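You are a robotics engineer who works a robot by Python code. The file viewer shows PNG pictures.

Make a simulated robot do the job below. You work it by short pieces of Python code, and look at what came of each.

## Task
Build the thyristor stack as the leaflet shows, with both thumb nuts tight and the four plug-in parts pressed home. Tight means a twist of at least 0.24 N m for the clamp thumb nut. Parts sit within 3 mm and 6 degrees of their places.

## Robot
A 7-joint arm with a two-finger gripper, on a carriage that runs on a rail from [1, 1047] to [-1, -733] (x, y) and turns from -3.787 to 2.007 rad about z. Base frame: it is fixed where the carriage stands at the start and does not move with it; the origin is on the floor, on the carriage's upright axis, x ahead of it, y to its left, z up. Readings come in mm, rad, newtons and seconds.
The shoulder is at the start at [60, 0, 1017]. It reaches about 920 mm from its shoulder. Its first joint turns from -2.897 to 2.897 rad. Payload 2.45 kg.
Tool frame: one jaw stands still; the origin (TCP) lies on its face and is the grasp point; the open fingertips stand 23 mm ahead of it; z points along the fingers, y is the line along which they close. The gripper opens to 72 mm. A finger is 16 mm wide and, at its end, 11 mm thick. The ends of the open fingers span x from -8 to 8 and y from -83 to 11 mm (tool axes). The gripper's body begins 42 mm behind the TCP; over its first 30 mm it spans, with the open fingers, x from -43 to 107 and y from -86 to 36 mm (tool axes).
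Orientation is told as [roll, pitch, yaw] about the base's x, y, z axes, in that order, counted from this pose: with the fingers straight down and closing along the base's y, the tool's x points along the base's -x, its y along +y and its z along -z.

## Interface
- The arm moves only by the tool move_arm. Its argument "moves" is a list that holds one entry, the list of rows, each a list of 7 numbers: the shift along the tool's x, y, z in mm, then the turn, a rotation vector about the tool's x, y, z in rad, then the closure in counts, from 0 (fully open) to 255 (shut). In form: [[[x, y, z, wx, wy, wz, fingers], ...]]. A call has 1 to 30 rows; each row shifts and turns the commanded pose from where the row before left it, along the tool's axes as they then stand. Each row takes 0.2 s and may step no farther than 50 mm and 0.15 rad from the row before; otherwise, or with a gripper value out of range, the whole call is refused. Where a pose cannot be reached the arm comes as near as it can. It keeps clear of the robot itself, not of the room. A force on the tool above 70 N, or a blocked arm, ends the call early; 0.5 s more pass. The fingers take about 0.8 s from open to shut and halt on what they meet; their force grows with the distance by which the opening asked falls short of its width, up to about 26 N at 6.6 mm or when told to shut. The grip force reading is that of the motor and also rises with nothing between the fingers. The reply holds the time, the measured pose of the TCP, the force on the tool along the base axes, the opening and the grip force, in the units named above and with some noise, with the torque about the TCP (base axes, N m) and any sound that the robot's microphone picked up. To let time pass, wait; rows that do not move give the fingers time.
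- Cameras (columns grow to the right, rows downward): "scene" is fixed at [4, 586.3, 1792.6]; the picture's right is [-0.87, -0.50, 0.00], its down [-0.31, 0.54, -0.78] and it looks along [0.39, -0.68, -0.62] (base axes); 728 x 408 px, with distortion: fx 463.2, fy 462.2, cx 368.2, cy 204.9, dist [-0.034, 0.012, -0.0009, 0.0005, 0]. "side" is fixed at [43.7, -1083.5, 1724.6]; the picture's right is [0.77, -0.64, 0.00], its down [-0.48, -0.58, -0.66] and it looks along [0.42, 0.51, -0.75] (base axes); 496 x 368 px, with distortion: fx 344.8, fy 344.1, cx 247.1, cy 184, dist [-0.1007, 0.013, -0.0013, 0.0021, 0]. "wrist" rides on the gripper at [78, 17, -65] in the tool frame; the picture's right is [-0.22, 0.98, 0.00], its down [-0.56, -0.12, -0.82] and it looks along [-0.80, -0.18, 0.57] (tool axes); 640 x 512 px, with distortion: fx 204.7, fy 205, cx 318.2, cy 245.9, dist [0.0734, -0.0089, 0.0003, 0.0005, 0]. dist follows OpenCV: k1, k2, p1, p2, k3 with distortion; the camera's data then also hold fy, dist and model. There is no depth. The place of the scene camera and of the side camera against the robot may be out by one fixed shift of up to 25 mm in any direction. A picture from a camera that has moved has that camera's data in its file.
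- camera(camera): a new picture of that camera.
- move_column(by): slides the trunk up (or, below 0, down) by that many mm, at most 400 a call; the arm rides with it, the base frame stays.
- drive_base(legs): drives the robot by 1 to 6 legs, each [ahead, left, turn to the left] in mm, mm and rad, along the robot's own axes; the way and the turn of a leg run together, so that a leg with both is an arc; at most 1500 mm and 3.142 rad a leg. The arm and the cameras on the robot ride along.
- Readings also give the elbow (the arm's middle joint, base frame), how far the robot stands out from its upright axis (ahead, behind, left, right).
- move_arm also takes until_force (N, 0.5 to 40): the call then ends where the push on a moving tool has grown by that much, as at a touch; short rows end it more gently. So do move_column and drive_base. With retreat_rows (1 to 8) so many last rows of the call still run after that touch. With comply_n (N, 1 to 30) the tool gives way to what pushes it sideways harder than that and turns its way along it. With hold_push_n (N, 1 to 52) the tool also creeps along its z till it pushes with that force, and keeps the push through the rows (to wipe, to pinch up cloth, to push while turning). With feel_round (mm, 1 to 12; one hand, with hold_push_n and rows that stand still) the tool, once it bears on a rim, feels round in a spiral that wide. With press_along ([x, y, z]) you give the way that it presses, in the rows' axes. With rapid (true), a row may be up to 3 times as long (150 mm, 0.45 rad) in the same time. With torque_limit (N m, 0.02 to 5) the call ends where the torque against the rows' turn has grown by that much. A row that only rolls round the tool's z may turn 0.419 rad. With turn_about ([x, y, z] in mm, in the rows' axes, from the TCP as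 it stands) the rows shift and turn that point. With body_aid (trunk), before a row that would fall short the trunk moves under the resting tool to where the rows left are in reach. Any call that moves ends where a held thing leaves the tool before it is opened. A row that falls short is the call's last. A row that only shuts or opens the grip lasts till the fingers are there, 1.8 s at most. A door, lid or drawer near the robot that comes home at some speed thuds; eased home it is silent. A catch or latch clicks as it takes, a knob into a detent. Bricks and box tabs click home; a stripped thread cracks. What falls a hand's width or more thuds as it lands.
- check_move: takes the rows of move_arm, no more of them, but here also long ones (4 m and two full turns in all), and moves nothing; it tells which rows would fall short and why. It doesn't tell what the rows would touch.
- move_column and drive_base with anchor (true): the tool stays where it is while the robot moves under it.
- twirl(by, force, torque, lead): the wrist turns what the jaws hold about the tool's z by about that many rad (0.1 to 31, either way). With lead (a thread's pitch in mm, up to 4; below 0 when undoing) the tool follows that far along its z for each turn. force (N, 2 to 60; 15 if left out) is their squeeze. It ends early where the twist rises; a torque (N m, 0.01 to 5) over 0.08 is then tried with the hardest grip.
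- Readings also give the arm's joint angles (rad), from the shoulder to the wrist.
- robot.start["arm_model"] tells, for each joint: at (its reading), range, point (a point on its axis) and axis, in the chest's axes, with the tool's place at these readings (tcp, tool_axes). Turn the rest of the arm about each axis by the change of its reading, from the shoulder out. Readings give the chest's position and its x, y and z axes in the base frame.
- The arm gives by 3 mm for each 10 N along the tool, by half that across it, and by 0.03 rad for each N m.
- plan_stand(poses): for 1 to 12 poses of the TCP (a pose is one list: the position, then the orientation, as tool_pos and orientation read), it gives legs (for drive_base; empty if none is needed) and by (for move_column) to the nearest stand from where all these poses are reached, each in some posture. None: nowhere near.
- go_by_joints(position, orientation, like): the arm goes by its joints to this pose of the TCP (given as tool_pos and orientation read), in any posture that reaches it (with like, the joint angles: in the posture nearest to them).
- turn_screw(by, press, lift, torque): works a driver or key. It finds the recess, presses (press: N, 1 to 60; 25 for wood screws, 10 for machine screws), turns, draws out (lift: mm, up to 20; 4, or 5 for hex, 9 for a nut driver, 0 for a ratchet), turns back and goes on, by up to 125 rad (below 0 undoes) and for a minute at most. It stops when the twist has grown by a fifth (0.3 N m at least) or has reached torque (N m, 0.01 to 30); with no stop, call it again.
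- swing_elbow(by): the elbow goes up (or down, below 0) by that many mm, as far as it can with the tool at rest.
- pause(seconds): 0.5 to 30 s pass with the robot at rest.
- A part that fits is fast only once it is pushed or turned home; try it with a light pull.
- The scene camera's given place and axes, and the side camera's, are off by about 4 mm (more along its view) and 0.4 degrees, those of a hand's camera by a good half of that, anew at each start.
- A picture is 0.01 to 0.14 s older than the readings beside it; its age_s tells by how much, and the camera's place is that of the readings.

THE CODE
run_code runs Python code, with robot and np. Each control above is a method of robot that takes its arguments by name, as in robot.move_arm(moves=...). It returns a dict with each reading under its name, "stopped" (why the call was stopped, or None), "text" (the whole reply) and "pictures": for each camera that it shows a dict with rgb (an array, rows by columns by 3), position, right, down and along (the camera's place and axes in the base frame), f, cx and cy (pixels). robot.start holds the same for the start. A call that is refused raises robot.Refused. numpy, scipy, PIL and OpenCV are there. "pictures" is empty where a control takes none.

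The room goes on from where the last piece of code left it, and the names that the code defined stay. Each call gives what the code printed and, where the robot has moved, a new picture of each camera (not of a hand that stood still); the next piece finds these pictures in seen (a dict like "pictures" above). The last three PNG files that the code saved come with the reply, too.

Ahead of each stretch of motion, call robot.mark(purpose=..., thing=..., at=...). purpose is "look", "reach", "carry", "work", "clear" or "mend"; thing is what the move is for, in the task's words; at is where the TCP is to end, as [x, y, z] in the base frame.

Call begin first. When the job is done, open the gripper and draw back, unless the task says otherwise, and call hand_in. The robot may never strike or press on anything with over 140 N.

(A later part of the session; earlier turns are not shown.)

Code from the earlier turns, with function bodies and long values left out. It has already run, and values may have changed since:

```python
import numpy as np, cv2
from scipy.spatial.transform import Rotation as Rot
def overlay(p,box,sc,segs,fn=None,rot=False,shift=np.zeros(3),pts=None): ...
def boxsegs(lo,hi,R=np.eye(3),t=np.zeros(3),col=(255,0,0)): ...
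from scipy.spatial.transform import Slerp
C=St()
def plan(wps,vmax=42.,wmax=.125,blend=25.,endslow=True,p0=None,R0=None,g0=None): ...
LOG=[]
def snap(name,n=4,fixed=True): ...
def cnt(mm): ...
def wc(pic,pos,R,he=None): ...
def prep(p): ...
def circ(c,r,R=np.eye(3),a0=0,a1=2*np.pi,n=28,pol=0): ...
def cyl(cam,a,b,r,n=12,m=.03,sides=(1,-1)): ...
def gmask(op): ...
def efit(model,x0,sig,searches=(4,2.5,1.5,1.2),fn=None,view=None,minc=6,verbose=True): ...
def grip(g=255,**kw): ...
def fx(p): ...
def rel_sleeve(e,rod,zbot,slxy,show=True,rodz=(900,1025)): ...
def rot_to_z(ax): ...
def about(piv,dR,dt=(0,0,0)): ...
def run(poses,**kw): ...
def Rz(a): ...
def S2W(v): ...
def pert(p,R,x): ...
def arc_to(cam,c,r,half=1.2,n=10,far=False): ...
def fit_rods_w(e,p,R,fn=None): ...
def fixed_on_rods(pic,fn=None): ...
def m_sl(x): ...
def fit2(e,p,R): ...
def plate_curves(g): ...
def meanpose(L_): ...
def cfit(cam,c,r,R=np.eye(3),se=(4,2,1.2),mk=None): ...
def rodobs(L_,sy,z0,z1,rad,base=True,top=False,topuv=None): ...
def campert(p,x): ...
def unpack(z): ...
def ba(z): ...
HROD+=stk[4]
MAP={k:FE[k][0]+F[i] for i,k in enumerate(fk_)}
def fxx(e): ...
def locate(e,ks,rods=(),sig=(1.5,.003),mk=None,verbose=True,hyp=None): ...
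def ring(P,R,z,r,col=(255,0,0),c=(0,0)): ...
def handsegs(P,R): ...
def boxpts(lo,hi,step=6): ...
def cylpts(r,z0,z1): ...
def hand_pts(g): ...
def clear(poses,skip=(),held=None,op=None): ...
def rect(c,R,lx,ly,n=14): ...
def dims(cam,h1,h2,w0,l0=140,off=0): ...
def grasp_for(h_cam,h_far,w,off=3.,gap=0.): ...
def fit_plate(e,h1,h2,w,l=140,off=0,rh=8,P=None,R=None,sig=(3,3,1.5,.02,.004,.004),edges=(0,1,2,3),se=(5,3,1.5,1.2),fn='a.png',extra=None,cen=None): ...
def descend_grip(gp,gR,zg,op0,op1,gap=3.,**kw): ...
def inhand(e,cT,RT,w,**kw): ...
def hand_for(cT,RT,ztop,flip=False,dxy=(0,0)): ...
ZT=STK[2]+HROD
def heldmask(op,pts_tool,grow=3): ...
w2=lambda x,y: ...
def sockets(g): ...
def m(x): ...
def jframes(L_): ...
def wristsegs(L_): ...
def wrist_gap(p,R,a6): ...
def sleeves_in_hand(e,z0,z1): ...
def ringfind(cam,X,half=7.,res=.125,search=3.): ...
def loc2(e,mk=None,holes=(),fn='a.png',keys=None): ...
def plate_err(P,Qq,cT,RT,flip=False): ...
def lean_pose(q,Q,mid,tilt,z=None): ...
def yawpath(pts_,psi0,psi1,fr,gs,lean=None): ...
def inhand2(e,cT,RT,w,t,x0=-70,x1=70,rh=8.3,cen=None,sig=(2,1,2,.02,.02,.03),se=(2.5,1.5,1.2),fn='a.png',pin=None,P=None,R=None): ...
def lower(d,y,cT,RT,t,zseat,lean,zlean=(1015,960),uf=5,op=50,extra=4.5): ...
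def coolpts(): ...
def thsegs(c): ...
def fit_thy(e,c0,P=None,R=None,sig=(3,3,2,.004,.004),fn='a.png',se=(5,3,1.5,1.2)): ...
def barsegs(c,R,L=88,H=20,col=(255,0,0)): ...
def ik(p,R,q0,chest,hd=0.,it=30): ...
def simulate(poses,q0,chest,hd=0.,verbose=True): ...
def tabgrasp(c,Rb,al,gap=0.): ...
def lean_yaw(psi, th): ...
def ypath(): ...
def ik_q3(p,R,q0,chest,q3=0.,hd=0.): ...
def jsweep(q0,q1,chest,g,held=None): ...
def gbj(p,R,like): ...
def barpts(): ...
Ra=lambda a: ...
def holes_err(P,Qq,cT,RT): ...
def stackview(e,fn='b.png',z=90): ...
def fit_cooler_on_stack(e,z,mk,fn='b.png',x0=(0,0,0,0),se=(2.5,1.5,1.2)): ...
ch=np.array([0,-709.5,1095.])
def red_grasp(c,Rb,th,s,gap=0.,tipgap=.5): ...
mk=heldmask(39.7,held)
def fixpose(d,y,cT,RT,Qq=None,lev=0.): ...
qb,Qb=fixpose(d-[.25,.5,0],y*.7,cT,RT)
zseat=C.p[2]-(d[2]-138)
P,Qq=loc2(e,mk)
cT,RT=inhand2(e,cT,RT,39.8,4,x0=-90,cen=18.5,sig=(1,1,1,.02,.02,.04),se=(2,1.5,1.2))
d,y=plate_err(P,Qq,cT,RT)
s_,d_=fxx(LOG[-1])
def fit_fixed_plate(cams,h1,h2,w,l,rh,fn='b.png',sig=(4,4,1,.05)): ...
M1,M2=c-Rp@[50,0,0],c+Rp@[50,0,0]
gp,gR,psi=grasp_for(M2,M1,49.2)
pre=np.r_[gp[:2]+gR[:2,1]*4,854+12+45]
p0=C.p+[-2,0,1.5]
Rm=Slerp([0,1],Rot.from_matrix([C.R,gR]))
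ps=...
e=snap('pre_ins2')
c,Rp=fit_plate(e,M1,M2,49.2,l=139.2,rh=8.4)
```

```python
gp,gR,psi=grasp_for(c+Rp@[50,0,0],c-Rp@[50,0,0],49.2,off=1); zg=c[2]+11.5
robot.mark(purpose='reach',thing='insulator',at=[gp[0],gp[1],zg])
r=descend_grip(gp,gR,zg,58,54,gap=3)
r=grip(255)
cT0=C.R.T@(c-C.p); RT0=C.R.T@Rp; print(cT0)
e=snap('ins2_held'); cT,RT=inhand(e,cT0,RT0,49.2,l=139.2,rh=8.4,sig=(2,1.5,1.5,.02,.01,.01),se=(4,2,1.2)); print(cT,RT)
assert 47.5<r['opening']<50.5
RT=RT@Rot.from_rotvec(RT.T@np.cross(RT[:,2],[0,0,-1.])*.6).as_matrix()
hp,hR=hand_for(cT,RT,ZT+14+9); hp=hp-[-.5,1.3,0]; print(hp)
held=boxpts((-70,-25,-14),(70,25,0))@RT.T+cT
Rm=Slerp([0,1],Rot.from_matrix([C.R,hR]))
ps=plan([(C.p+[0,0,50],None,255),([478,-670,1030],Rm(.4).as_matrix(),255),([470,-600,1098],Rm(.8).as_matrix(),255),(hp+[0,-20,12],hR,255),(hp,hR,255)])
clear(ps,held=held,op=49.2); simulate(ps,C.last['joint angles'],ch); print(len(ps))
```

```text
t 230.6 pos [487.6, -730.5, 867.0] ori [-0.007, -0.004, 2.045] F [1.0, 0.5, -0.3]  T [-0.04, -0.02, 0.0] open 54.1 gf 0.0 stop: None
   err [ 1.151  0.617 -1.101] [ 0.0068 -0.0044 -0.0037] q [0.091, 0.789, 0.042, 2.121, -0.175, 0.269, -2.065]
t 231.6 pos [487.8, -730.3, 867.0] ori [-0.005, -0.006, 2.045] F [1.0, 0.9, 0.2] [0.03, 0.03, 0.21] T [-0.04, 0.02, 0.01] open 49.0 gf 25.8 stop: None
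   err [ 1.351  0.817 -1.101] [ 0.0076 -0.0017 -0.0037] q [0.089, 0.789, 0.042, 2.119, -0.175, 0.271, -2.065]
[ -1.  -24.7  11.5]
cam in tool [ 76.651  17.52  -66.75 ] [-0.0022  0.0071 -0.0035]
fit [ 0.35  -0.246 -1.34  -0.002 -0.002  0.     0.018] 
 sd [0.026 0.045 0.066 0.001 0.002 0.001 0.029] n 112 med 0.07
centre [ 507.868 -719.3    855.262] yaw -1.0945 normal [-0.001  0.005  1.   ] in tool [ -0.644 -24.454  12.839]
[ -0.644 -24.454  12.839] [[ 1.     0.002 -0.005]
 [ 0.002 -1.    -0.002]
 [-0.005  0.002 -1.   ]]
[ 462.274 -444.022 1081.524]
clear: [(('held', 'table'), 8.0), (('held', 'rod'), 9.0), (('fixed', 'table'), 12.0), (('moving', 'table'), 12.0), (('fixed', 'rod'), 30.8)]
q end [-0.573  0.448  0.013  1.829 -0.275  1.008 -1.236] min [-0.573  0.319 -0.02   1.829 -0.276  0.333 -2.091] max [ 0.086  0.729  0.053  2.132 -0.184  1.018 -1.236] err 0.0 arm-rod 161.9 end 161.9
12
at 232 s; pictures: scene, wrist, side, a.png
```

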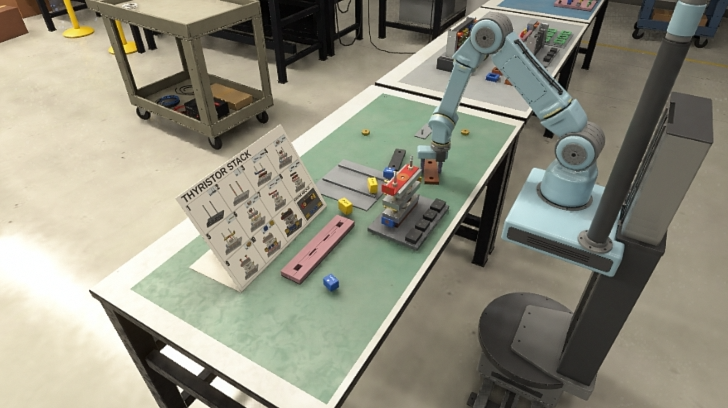

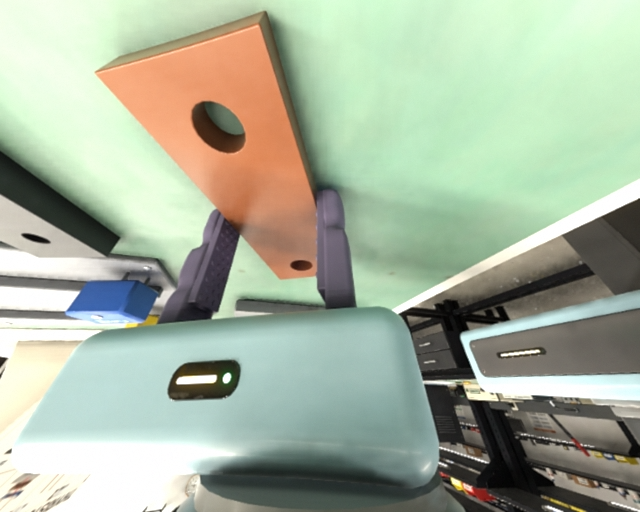

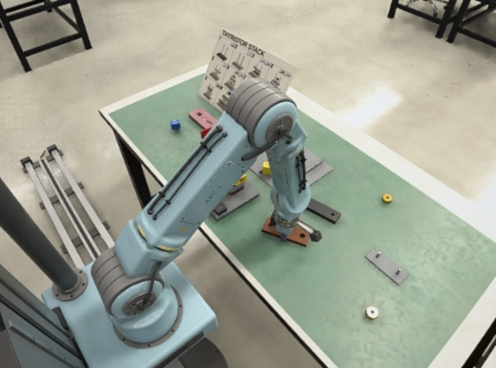

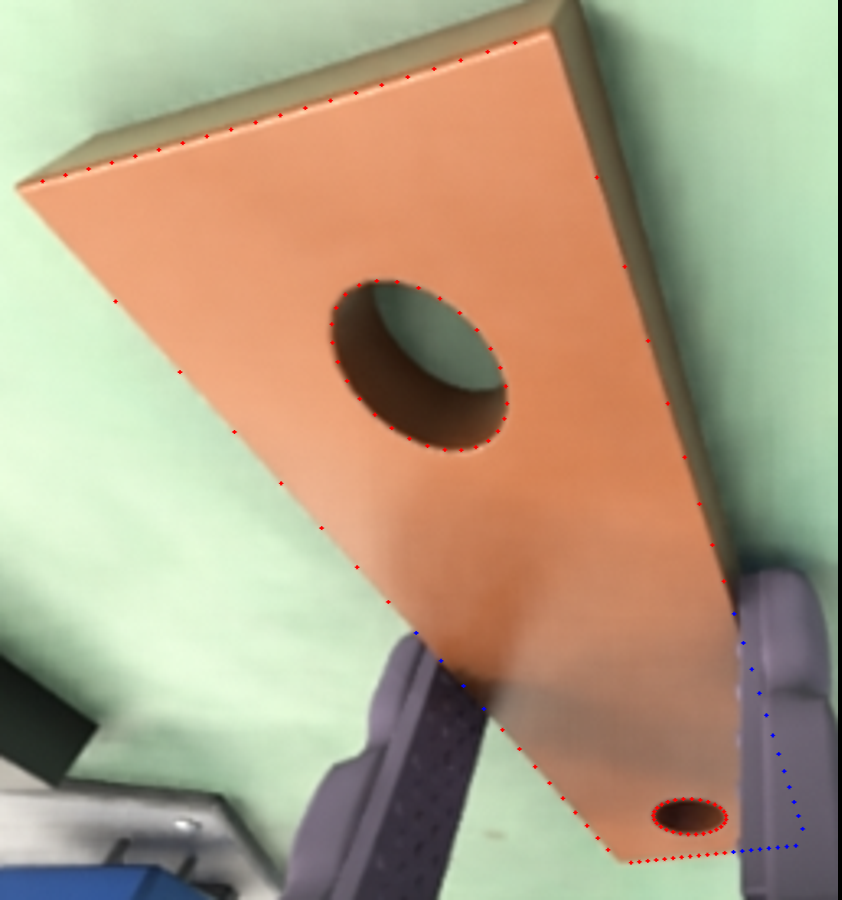

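```python
robot.mark(purpose='carry',thing='insulator',at=hp.tolist())
r=run(ps)
e=snap('over_ins2'); mk=heldmask(49.2,held); P,Qq=loc2(e,mk)
cT,RT=inhand(e,cT,RT,49.2,l=139.2,rh=8.4,sig=(1,1,1,.01,.01,.01),se=(2,1.5,1.2))
d,y=plate_err(P,Qq,cT,RT)
```

```text
t 234.6 pos [461.6, -441.8, 1081.2] ori [0.0, -0.008, 1.555] F [0.3, 0.2, -0.9]  T [-0.05, 0.04, 0.02] open 49.0 gf 25.7 stop: None
   err [-0.674  2.222 -0.324] [ 0.0062  0.0005 -0.    ] q [-0.552, 0.449, 0.03, 1.833, -0.276, 0.998, -1.232]
cam in tool [ 79.647  16.236 -65.239] [ 0.0004  0.0023 -0.0039]
n 6 res px [0.07 0.03 0.02 0.02 0.11 0.03] sd [0.391 0.355 0.466]
located [ 461.432 -442.233 1081.712] minus cmd [-0.841  1.789  0.188] [0.006 0.001 0.002]
fit [-0.044  0.106 -0.102  0.     0.001 -0.001 -0.055] 
 sd [0.028 0.048 0.069 0.001 0.003 0.001 0.033] n 112 med 0.15
centre [ 486.851 -443.698 1068.6  ] yaw -1.5879 normal [-0.001  0.001  1.   ] in tool [ -0.687 -24.56   12.941]
plate vs stack [ -0.246   0.646 208.612] yaw err 0.0018 normal [-0.    -0.005  1.   ]
at 235 s; pictures: scene, wrist, side, a.png
```

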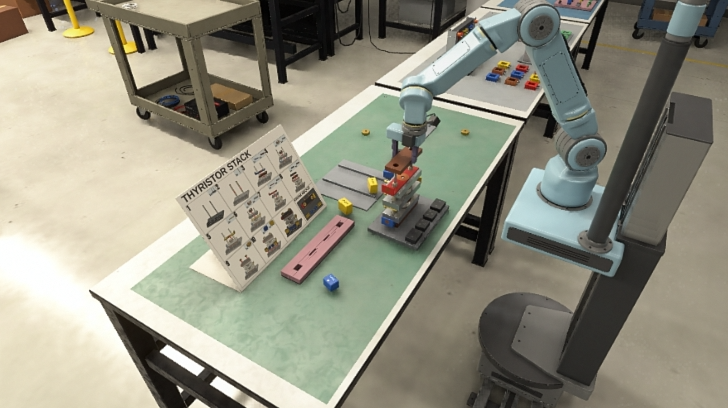

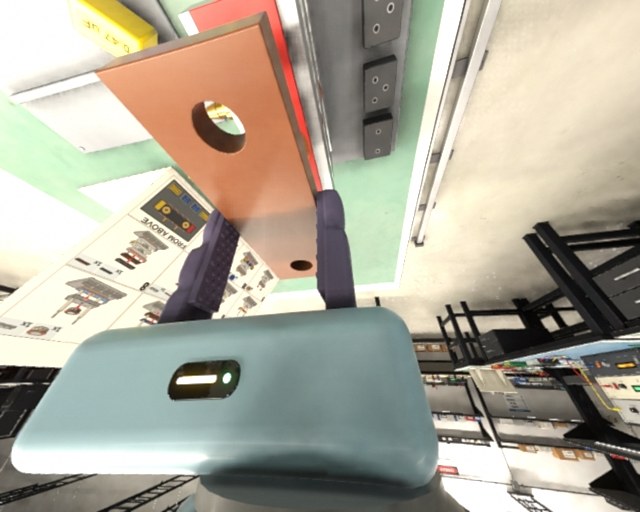

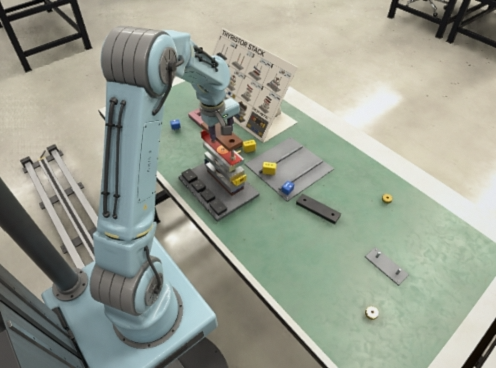

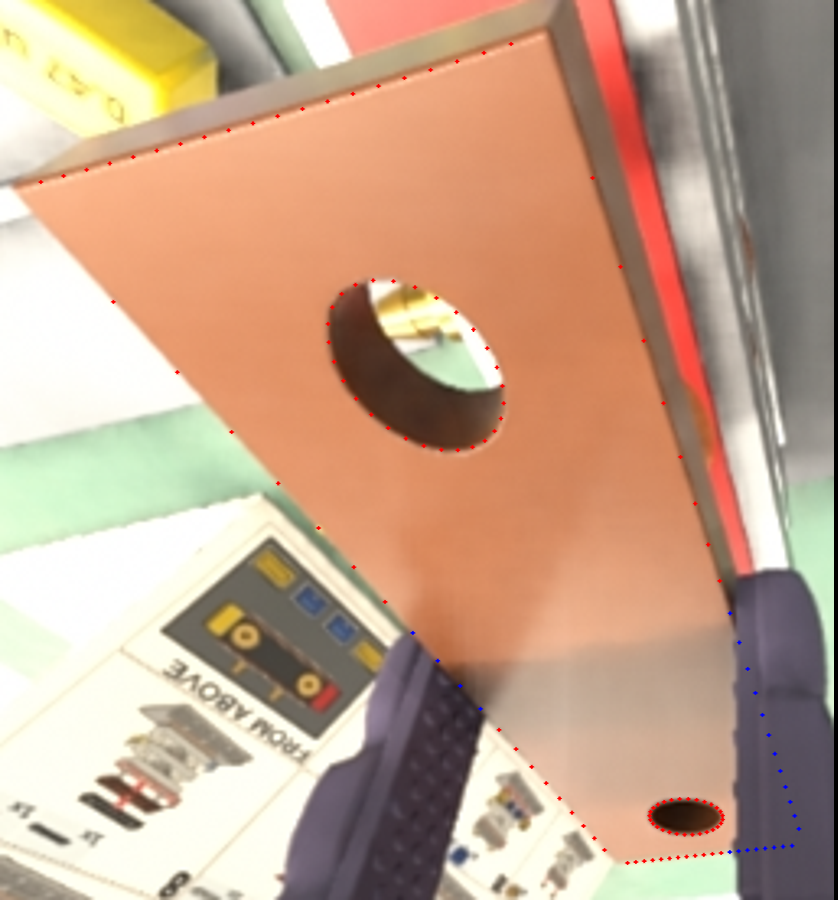

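```python
qb,Qb=fixpose(d-[.2,.1,0],y,cT,RT,Qq,.5); zseat=C.p[2]-(d[2]-152)
robot.mark(purpose='carry',thing='insulator',at=[qb[0],qb[1],zseat])
r=run([(np.r_[qb[:2],z],Qb,255) for z in (C.p[2]-5,C.p[2]-16,C.p[2]-29,zseat+18)])
r=run([(np.r_[qb[:2],z],Qb,255) for z in (zseat+13,zseat+8,zseat+3,zseat+1,zseat-1,zseat-3.5)],until_force=5)
e=snap('seat_ins2'); P,Qq=loc2(e,mk)
cT,RT=inhand(e,cT,RT,49.2,l=139.2,rh=8.4,sig=(1,1,1,.01,.01,.01),se=(2,1.5,1.2))
d,y=plate_err(P,Qq,cT,RT)
```

```text
t 235.9 pos [461.1, -444.6, 1042.2] ori [-0.003, 0.0, 1.556] F [-0.2, -0.7, -1.0]  T [0.01, 0.03, -0.01] open 49.0 gf 25.6 stop: None
   err [-1.621 -0.108 -0.712] [ 0.0005 -0.0025  0.0028] q [-0.578, 0.506, -0.002, 1.876, -0.232, 0.88, -1.206]
t 237.8 pos [463.3, -444.1, 1024.1] ori [-0.005, -0.001, 1.554] F [0.0, 0.3, 0.3]  T [0.04, -0.01, -0.01] open 49.0 gf 25.9 stop: stopped in row 6: the force on the tool changed by as much as was asked; the commanded pose now lies on the row's line, as far along as the tool got
   >> ['']
   cmd now [ 462.721 -444.492 1024.1  ]
cam in tool [ 77.937  17.06  -66.464] [-0.0005  0.003  -0.0049]
n 7 res px [0.09 0.12 0.13 0.01 0.01 0.01 0.02] sd [0.314 0.252 0.337]
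located [ 461.44  -442.669 1024.949] minus cmd [-1.281  1.823  0.849] [ 0.001 -0.003  0.005]
fit [ 0.02  -0.08   0.116  0.    -0.003 -0.001 -0.051] 
 sd [0.029 0.047 0.075 0.001 0.002 0.001 0.033] n 100 med 0.11
centre [ 487.216 -444.261 1011.288] yaw -1.5894 normal [0.003 0.004 1.   ] in tool [ -0.668 -24.48   12.825]
plate vs stack [ -0.268   0.123 152.061] yaw err 0.0034 normal [-0.     0.004  1.   ]
at 238 s; pictures: scene, wrist, side, a.png
```

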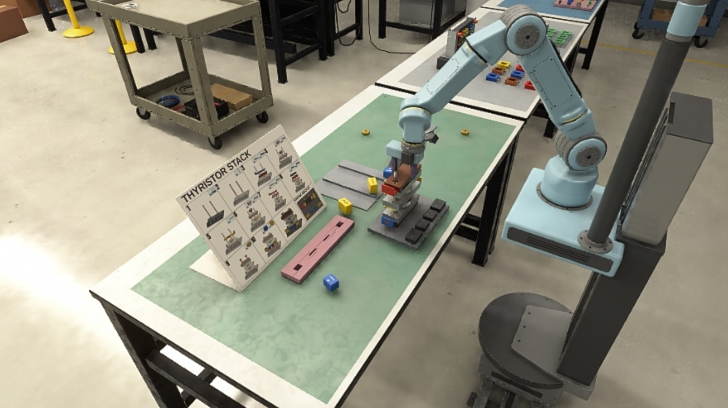

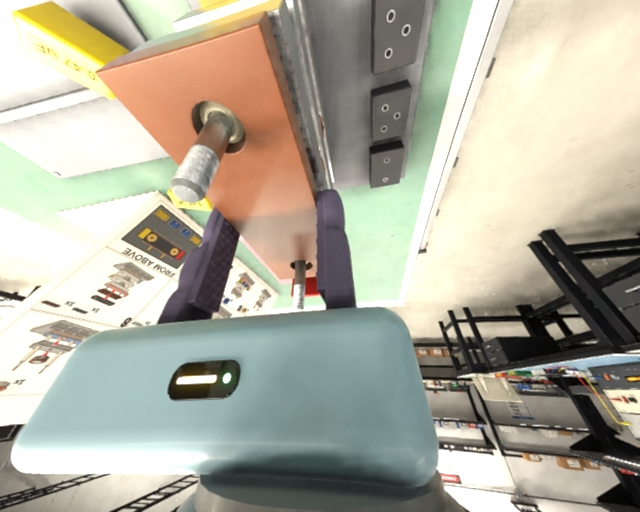

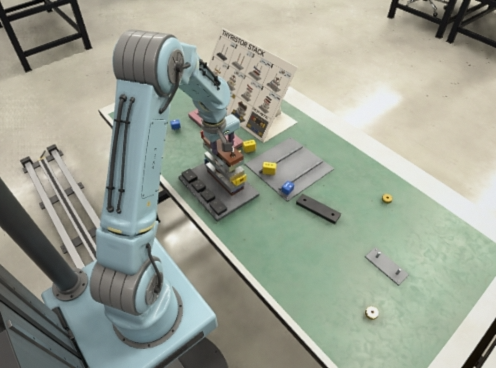

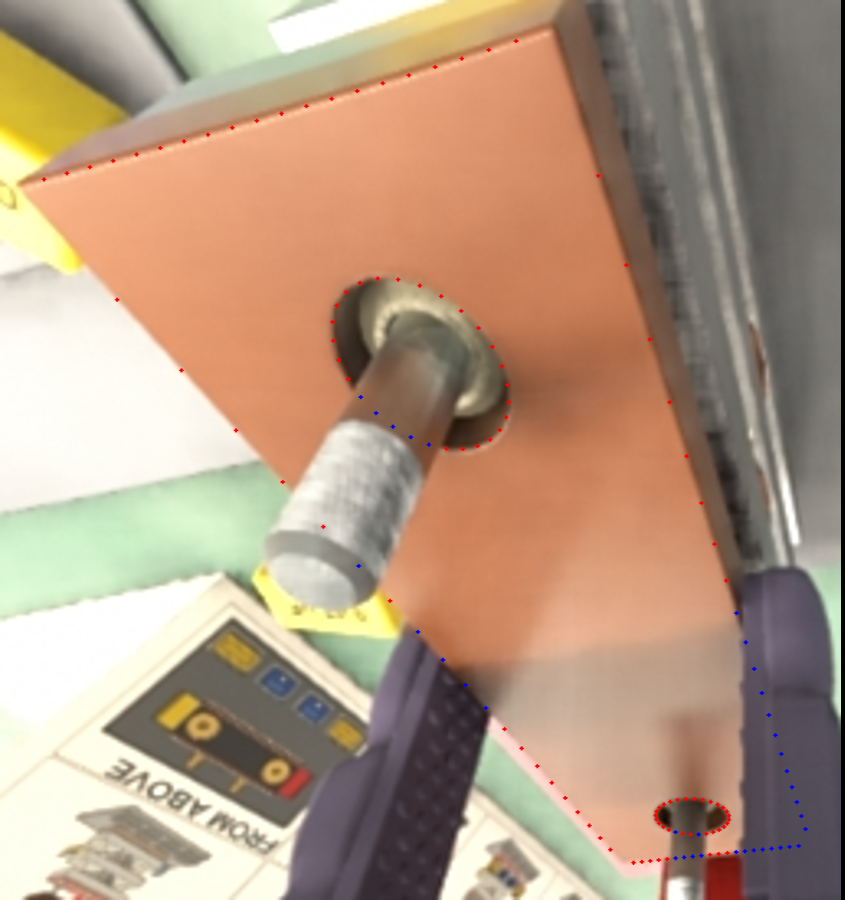

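```python
gp,gR,psi=grasp_for(MAP['k2'],MAP['k1'],38,off=0); print(gp,psi)
pre=np.r_[gp[:2]+gR[:2,1]*4,856+10+45]
p0=C.p+[-2,0,1.5]
ps=[(C.p.copy(),C.R.copy(),cnt(54)),(C.p+[-1,0,.5],C.R.copy(),cnt(56)),(p0,C.R.copy(),cnt(56))]
Rm=Slerp([0,1],Rot.from_matrix([C.R,gR]))
ps+=plan([(np.r_[p0[:2],1088],None,cnt(56)),([520,-520,1085],Rm(.3).as_matrix(),cnt(54)),([612,-700,985],Rm(.9).as_matrix(),cnt(50)),(pre,gR,cnt(50))],p0=p0,R0=C.R,g0=cnt(56))
clear(ps); simulate(ps,C.last['joint angles'],ch); print(len(ps))
robot.mark(purpose='clear',thing='insulator',at=[p0[0],p0[1],1088])
r=run(ps[:3])
robot.mark(purpose='reach',thing='clamp bar',at=pre.tolist())
r=run(ps[3:])
e=snap('pre_clamp',n=6)
cam=wc(e['w'],C.p,C.R); kc=(MAP['k1']+MAP['k2'])/2; Rk=Rz(np.arctan2(*(MAP['k2']-MAP['k1'])[[1,0]]))
overlay(cam,(100,0,380,280),4,boxsegs((-69,-19,-16),(69,19,0),Rk,kc)+ring(MAP['k1'],Rk,0,4.75)+ring(MAP['k2'],Rk,0,4.75),fn='a.png');
```

```text
[ 626.939 -723.84   855.98 ] 1.8296831917144807
clear: [(('fixed', 'rod'), 17.0), (('box', 'rod'), 25.7), (('body', 'rod'), 29.1), (('moving', 'rod'), 42.9), (('cam', 'rod'), 47.0)]
q end [ 0.051  0.874  0.036  1.614 -0.243  0.761 -2.018] min [-0.582  0.448  0.001  1.614 -0.281  0.761 -2.018] max [ 0.051  0.874  0.036  1.893 -0.222  1.043 -1.184] err 0.0 arm-rod 106.6 end 212.2
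16
t 239.1 pos [459.7, -443.6, 1025.1] ori [-0.004, -0.001, 1.554] F [0.3, -0.3, -0.5]  T [0.03, 0.01, -0.01] open 58.4 gf 0.1 stop: None
   err [-1.021  0.892 -0.5  ] [ 0.0015 -0.0035  0.0008] q [-0.578, 0.531, 0.002, 1.895, -0.22, 0.827, -1.185]
t 242.3 pos [622.7, -725.6, 911.0] ori [-0.007, 0.003, 1.829] F [0.1, -0.5, -0.4]  T [-0.02, -0.02, -0.01] open 50.0 gf 0.0 stop: None
   err [-0.373 -0.736  0.   ] [-0.0011 -0.0075 -0.0007] q [0.07, 0.874, 0.056, 1.618, -0.264, 0.747, -1.997]
cam in tool [ 76.358  16.24  -65.887] [ 0.0007  0.0028 -0.0023]
at 242 s; pictures: scene, wrist, side, a.png
```

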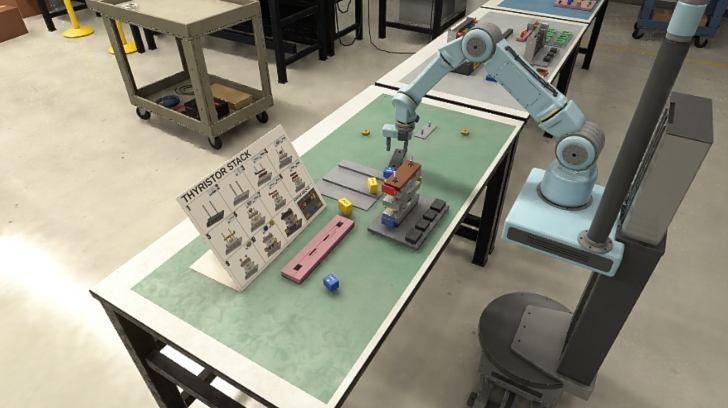

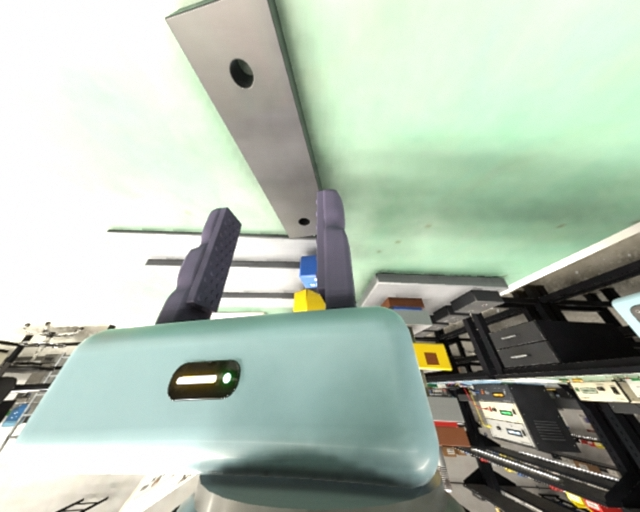

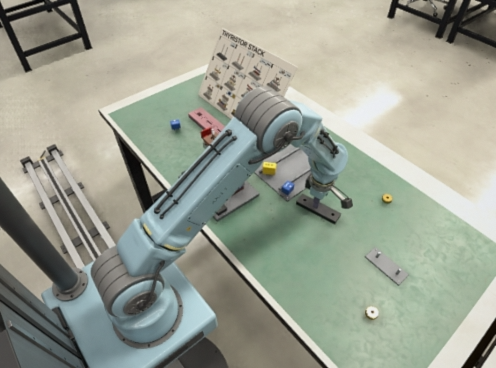

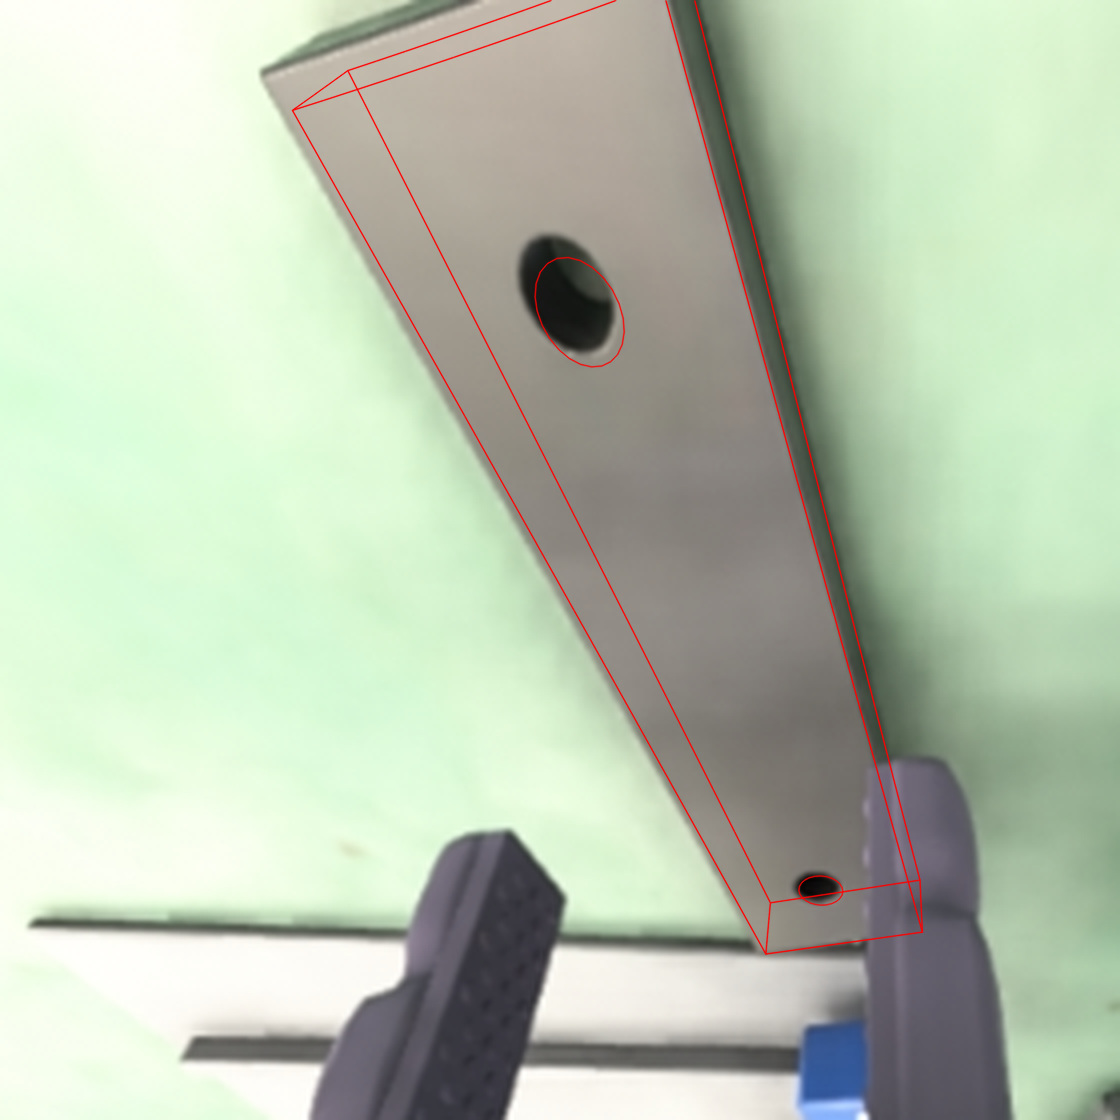

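```python
prep(e['w']); cam=wc(e['w'],C.p,C.R); mk=gmask(e['r']['opening'])
def m(x):
    c=kc+Rk@x[:3]; Rp=Rk@Rot.from_rotvec([x[4],x[5],x[3]]).as_matrix()
    return [(cam,[circ(c+Rp@[s_,0,0],x[8],Rp) for s_ in (-50,50)]+rect(c,Rp,x[6],x[7],20),mk)]
x=efit(m,[2,.5,0,0,0,0,140,40,4.8],[3,3,1.5,.02,.005,.005,2,2,.4],searches=(6,3,1.5,1.2),fn='a.png')
c=kc+Rk@x[:3]; Rp=Rk@Rot.from_rotvec([x[4],x[5],x[3]]).as_matrix(); KL,KW,KR=x[6:9]; print(c)
```

```text
fit [  1.884   0.296   0.821   0.      0.001   0.    139.067  39.195   4.859] 
 sd [0.096 0.098 0.27  0.001 0.005 0.003 0.156 0.147 0.026] n 109 med 0.09
[ 646.074 -720.722  856.801]
at 242 s; pictures: a.png
```

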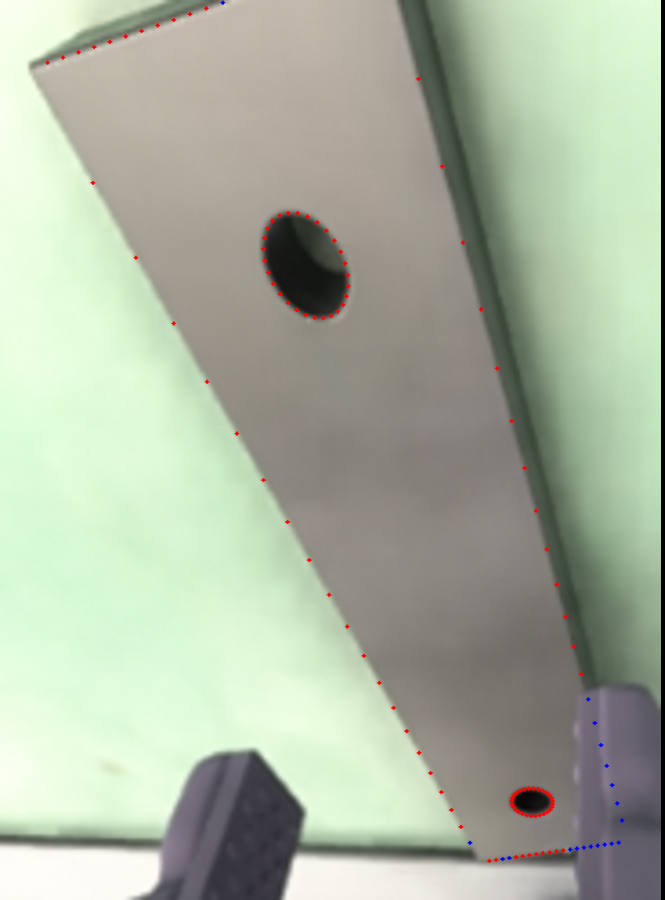

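```python
gp,gR,psi=grasp_for(c+Rp@[50,0,0],c-Rp@[50,0,0],39.6,off=0); zg=c[2]+9.5
robot.mark(purpose='reach',thing='clamp bar',at=[gp[0],gp[1],zg])
r=descend_grip(gp,gR,zg,48,45,gap=3)
r=grip(255)
cT0=C.R.T@(c-C.p); RT0=C.R.T@Rp; print(cT0)
e=snap('clamp_held'); cT,RT=inhand(e,cT0,RT0,KW,l=KL,rh=KR,sig=(2,1.5,1.5,.02,.01,.01),se=(4,2,1.2)); print(cT,RT)
assert 38<r['opening']<41
RT=RT@Rot.from_rotvec(RT.T@np.cross(RT[:,2],[0,0,-1.])*.4).as_matrix()
hp,hR=hand_for(cT,RT,ZT+16+6); hp=hp-[-.7,1.7,0]; print(hp)
held=boxpts((-70,-20,-16),(70,20,0))@RT.T+cT
Rm=Slerp([0,1],Rot.from_matrix([C.R,hR]))
ps=plan([(C.p+[0,0,55],None,255),([570,-640,1050],Rm(.4).as_matrix(),255),([525,-560,1100],Rm(.8).as_matrix(),255),(hp+[8,-15,16],hR,255),(hp,hR,255)],vmax=38)
clear(ps,held=held,op=39.6); simulate(ps,C.last['joint angles'],ch); print(len(ps))
```

```text
t 243.6 pos [627.0, -725.5, 866.8] ori [-0.005, 0.002, 1.829] F [0.1, -1.0, -0.6]  T [-0.02, 0.02, -0.03] open 44.7 gf 0.2 stop: None
   err [0.161 0.321 0.499] [-0.0007 -0.0053 -0.001 ] q [0.07, 0.965, 0.056, 1.592, -0.258, 0.677, -1.967]
t 244.1 pos [627.1, -725.4, 866.8] ori [-0.005, 0.002, 1.829] F [-0.9, -0.4, 0.3] [-0.05, -0.53, 0.03] T [0.04, 0.02, 0.01] open 39.7 gf 25.9 stop: None
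   err [0.261 0.421 0.499] [-0.0007 -0.0053 -0.001 ] q [0.07, 0.965, 0.056, 1.59, -0.258, 0.677, -1.967]
[  0.  -19.9   9.5]
cam in tool [ 77.827  17.607 -65.333] [ 0.0003  0.0026 -0.0024]
fit [ 0.523 -0.126 -0.157  0.001 -0.002  0.     0.028] 
 sd [0.027 0.048 0.07  0.001 0.003 0.001 0.031] n 110 med 0.1
centre [ 646.087 -721.259  856.644] yaw -1.311 normal [0.002 0.    1.   ] in tool [  0.523 -19.774   9.657]
[  0.523 -19.774   9.657] [[ 1.    -0.001  0.   ]
 [-0.001 -1.    -0.002]
 [ 0.     0.002 -1.   ]]
[ 467.17  -443.262 1077.336]
clear: [(('held', 'rod'), 6.0), (('held', 'table'), 6.7), (('fixed', 'table'), 9.4), (('moving', 'table'), 9.4), (('fixed', 'rod'), 25.9)]
q end [-0.55   0.463  0.039  1.817 -0.292  1.005 -1.22 ] min [-0.55   0.432  0.02   1.595 -0.301  0.725 -1.997] max [ 0.067  0.925  0.061  1.817 -0.268  1.07  -1.22 ] err 0.0 arm-rod 157.6 end 157.6
14
at 244 s; pictures: scene, wrist, side, a.png
```

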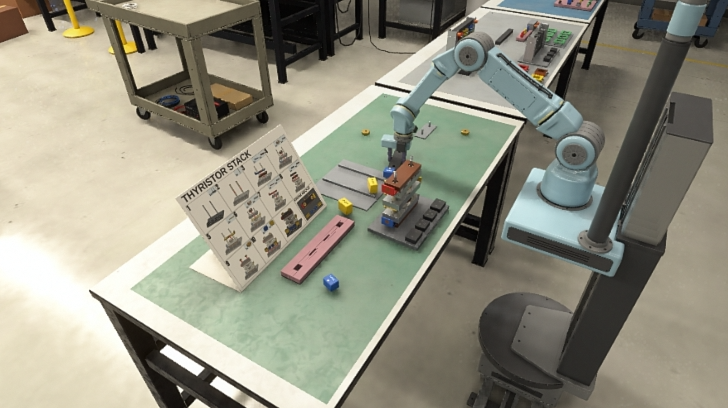

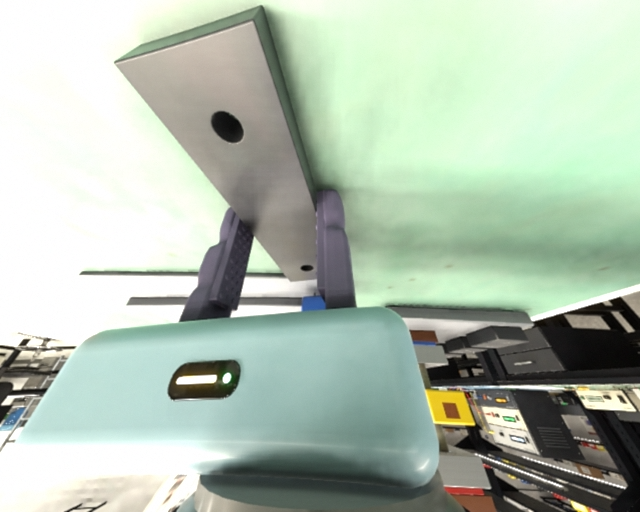

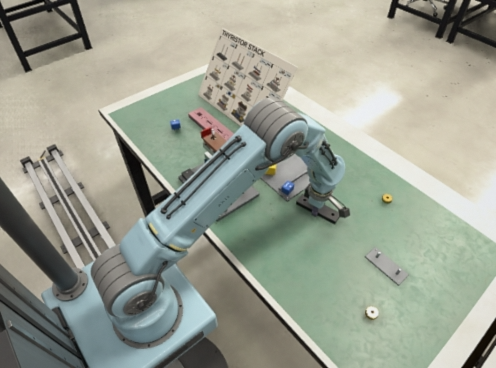

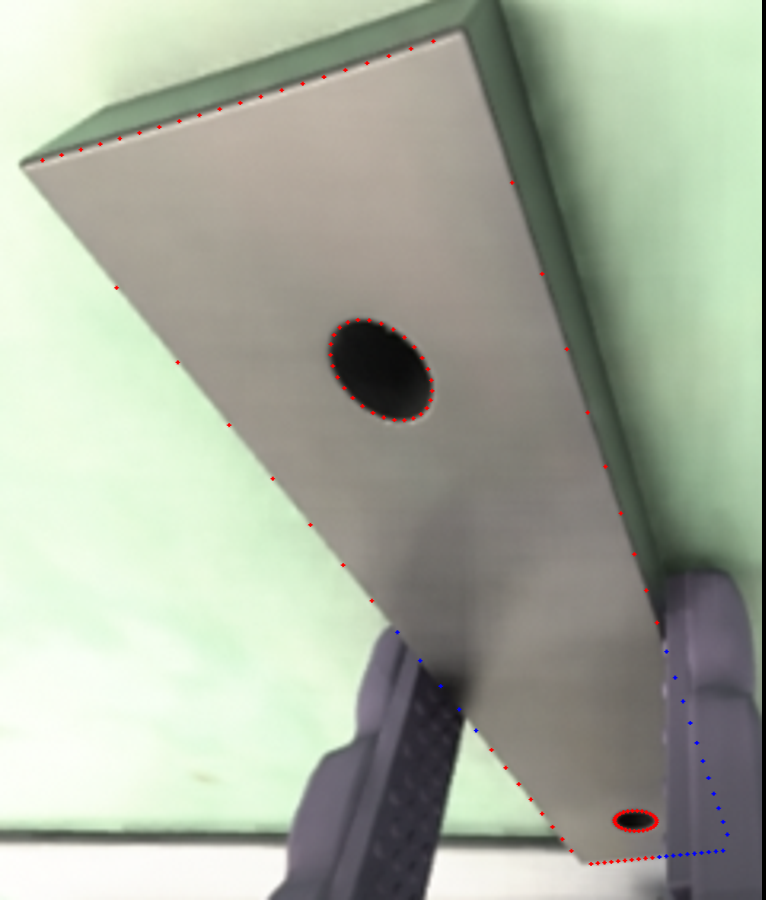

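```python
robot.mark(purpose='carry',thing='clamp bar',at=hp.tolist())
r=run(ps)
e=snap('over_clamp',n=8); mk=heldmask(39.7,held); P,Qq=loc2(e,mk)
cT,RT=inhand(e,cT,RT,KW,l=KL,rh=KR,sig=(1,1,1,.01,.01,.01),se=(2,1.5,1.2))
d,y=plate_err(P,Qq,cT,RT)
rods=[S2W((0,sy,z)) for sy in (50,-50) for z in (152,HROD)]
overlay(e['cam'],(100,0,420,300),4,ring(S2W((0,-50,HROD)),np.eye(3),0,3.8)+ring(S2W((0,-50,152)),np.eye(3),0,8.4)+ring(S2W((0,50,152)),np.eye(3),0,8.4),fn='b.png');
```

```text
t 247.4 pos [465.5, -442.9, 1076.6] ori [-0.004, -0.006, 1.555] F [-1.5, -0.3, -5.6]  T [-0.02, 0.13, -0.02] open 39.7 gf 25.2 stop: None
   err [-1.67   0.362 -0.736] [ 0.006  -0.0029  0.0021] q [-0.557, 0.463, 0.019, 1.827, -0.272, 0.99, -1.234]
cam in tool [ 78.091  16.704 -64.737] [-0.002   0.0036 -0.001 ]
n 6 res px [0.1  0.18 0.15 0.11 0.04 0.12] sd [0.382 0.368 0.478]
located [ 465.356 -442.036 1076.841] minus cmd [-1.814  1.226 -0.495] [ 0.005 -0.002  0.004]
fit [-0.038  0.011 -0.014  0.    -0.002  0.001  0.021] 
 sd [0.027 0.047 0.07  0.001 0.003 0.001 0.032] n 109 med 0.12
centre [ 486.955 -444.102 1067.688] yaw -1.5878 normal [ 0.002 -0.001  1.   ] in tool [  0.485 -19.785   9.672]
plate vs stack [ -1.085  -0.312 207.062] yaw err 0.004 normal [ 0.001 -0.006  1.   ]
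at 247 s; pictures: scene, wrist, side, a.png, b.png
```

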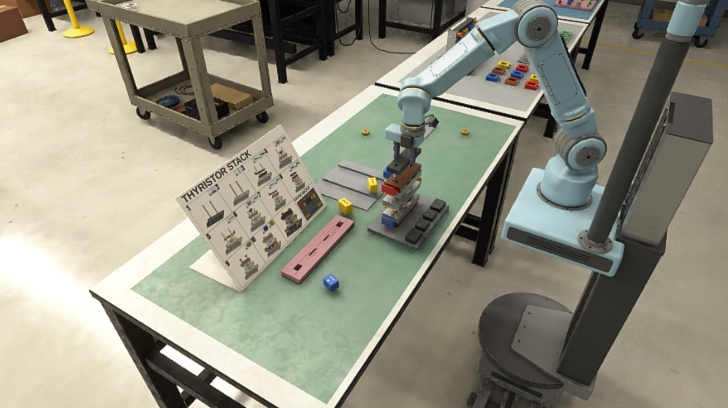

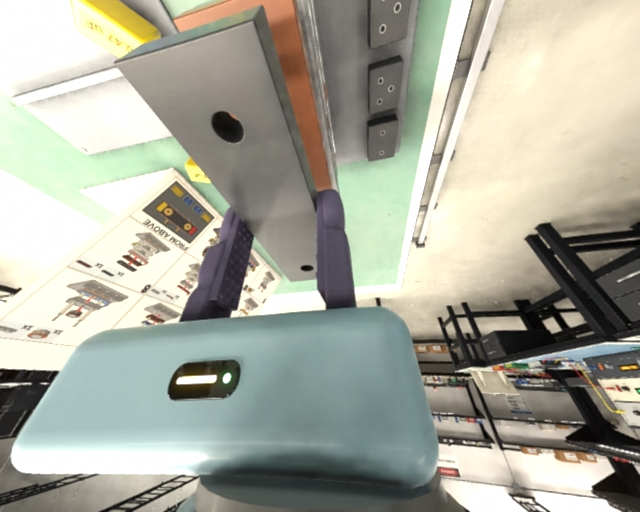

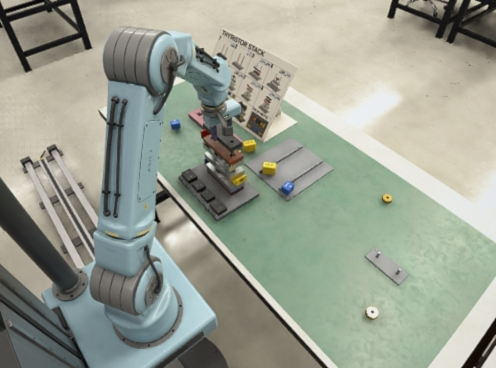

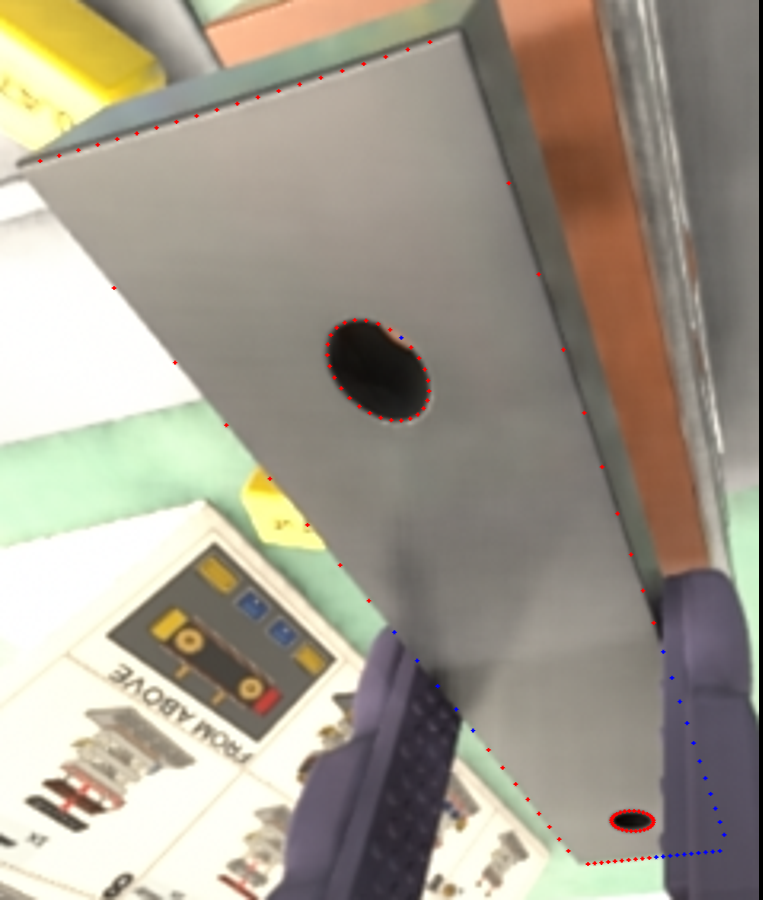

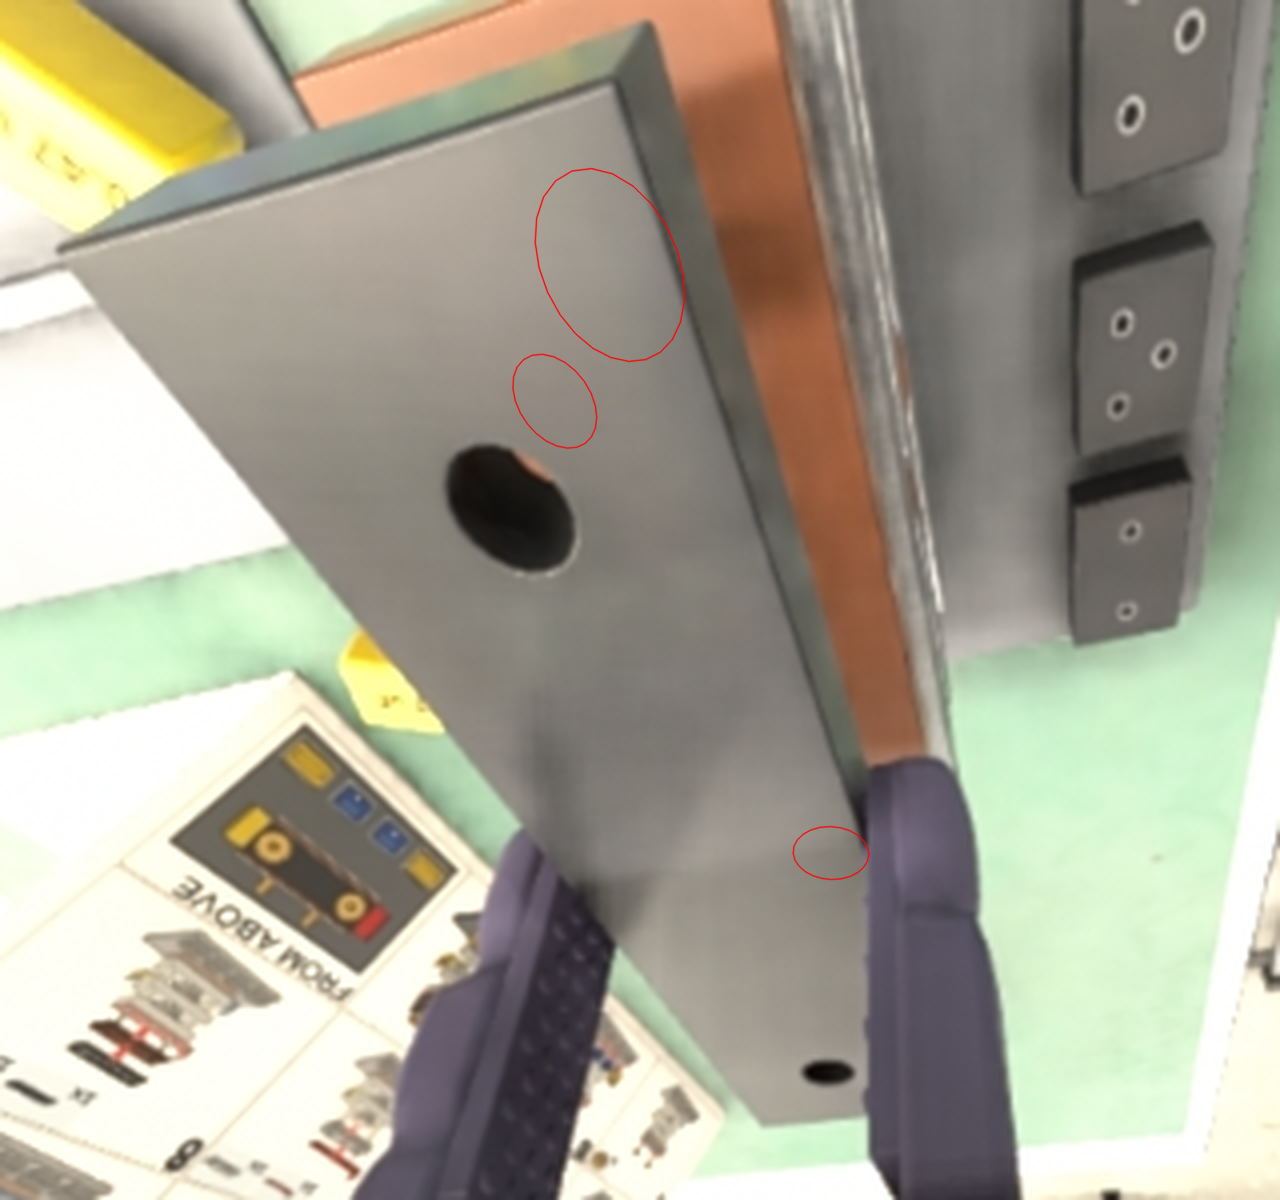

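```python
def fit_rods_e(L_,zlo,fn=None,which=(-50,50)):
    cam=L_['cam']; prep(cam)
    def m(x):
        cs=[]
        for i,sy in enumerate(which):
            o=S2W((x[2*i],sy+x[2*i+1],0))
            cs+=cyl(cam,o+[0,0,zlo],o+[0,0,HROD-2.5],x[-1],14)
            v=cam['position']-o; a=np.arctan2(v[1],v[0])
            cs.append(circ(o+[0,0,HROD+x[-2]],x[-1]-.7,a0=a+np.pi-1.1,a1=a+np.pi+1.1,n=8))
        return [(cam,cs,gmask(L_['r']['opening']))]
    return efit(m,[0,0]*len(which)+[0,3.9],[1,1]*len(which)+[.3,.15],searches=(2.5,1.5,1.2),fn=fn)
for nm,fn in (('seat_ins2','a.png'),('c3_seat','b.png'),('seat_red',None),('mid_red','c.png')):
    L_=[l for l in LOG if l['name']==nm][-1]; print(nm); fit_rods_e(L_,160,fn)
```

```text
seat_ins2
fit [-0.454 -0.354  0.003 -0.334 -0.159  3.885] 
 sd [0.253 0.177 0.286 0.853 0.258 0.026] n 59 med 0.19
c3_seat
fit [-0.184 -0.266  0.     0.    -0.101  3.86 ] 
 sd [0.524 0.352 1.    1.    0.215 0.047] n 35 med 0.19
seat_red
fit [-0.266 -0.65   0.156 -0.078 -0.183  3.915] 
 sd [0.252 0.283 0.228 0.853 0.123 0.032] n 50 med 0.22
mid_red
fit [-0.478 -0.695 -0.058 -0.662 -0.35   3.856] 
 sd [0.19  0.21  0.195 0.716 0.192 0.026] n 69 med 0.19
at 247 s; pictures: a.png, b.png, c.png
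```

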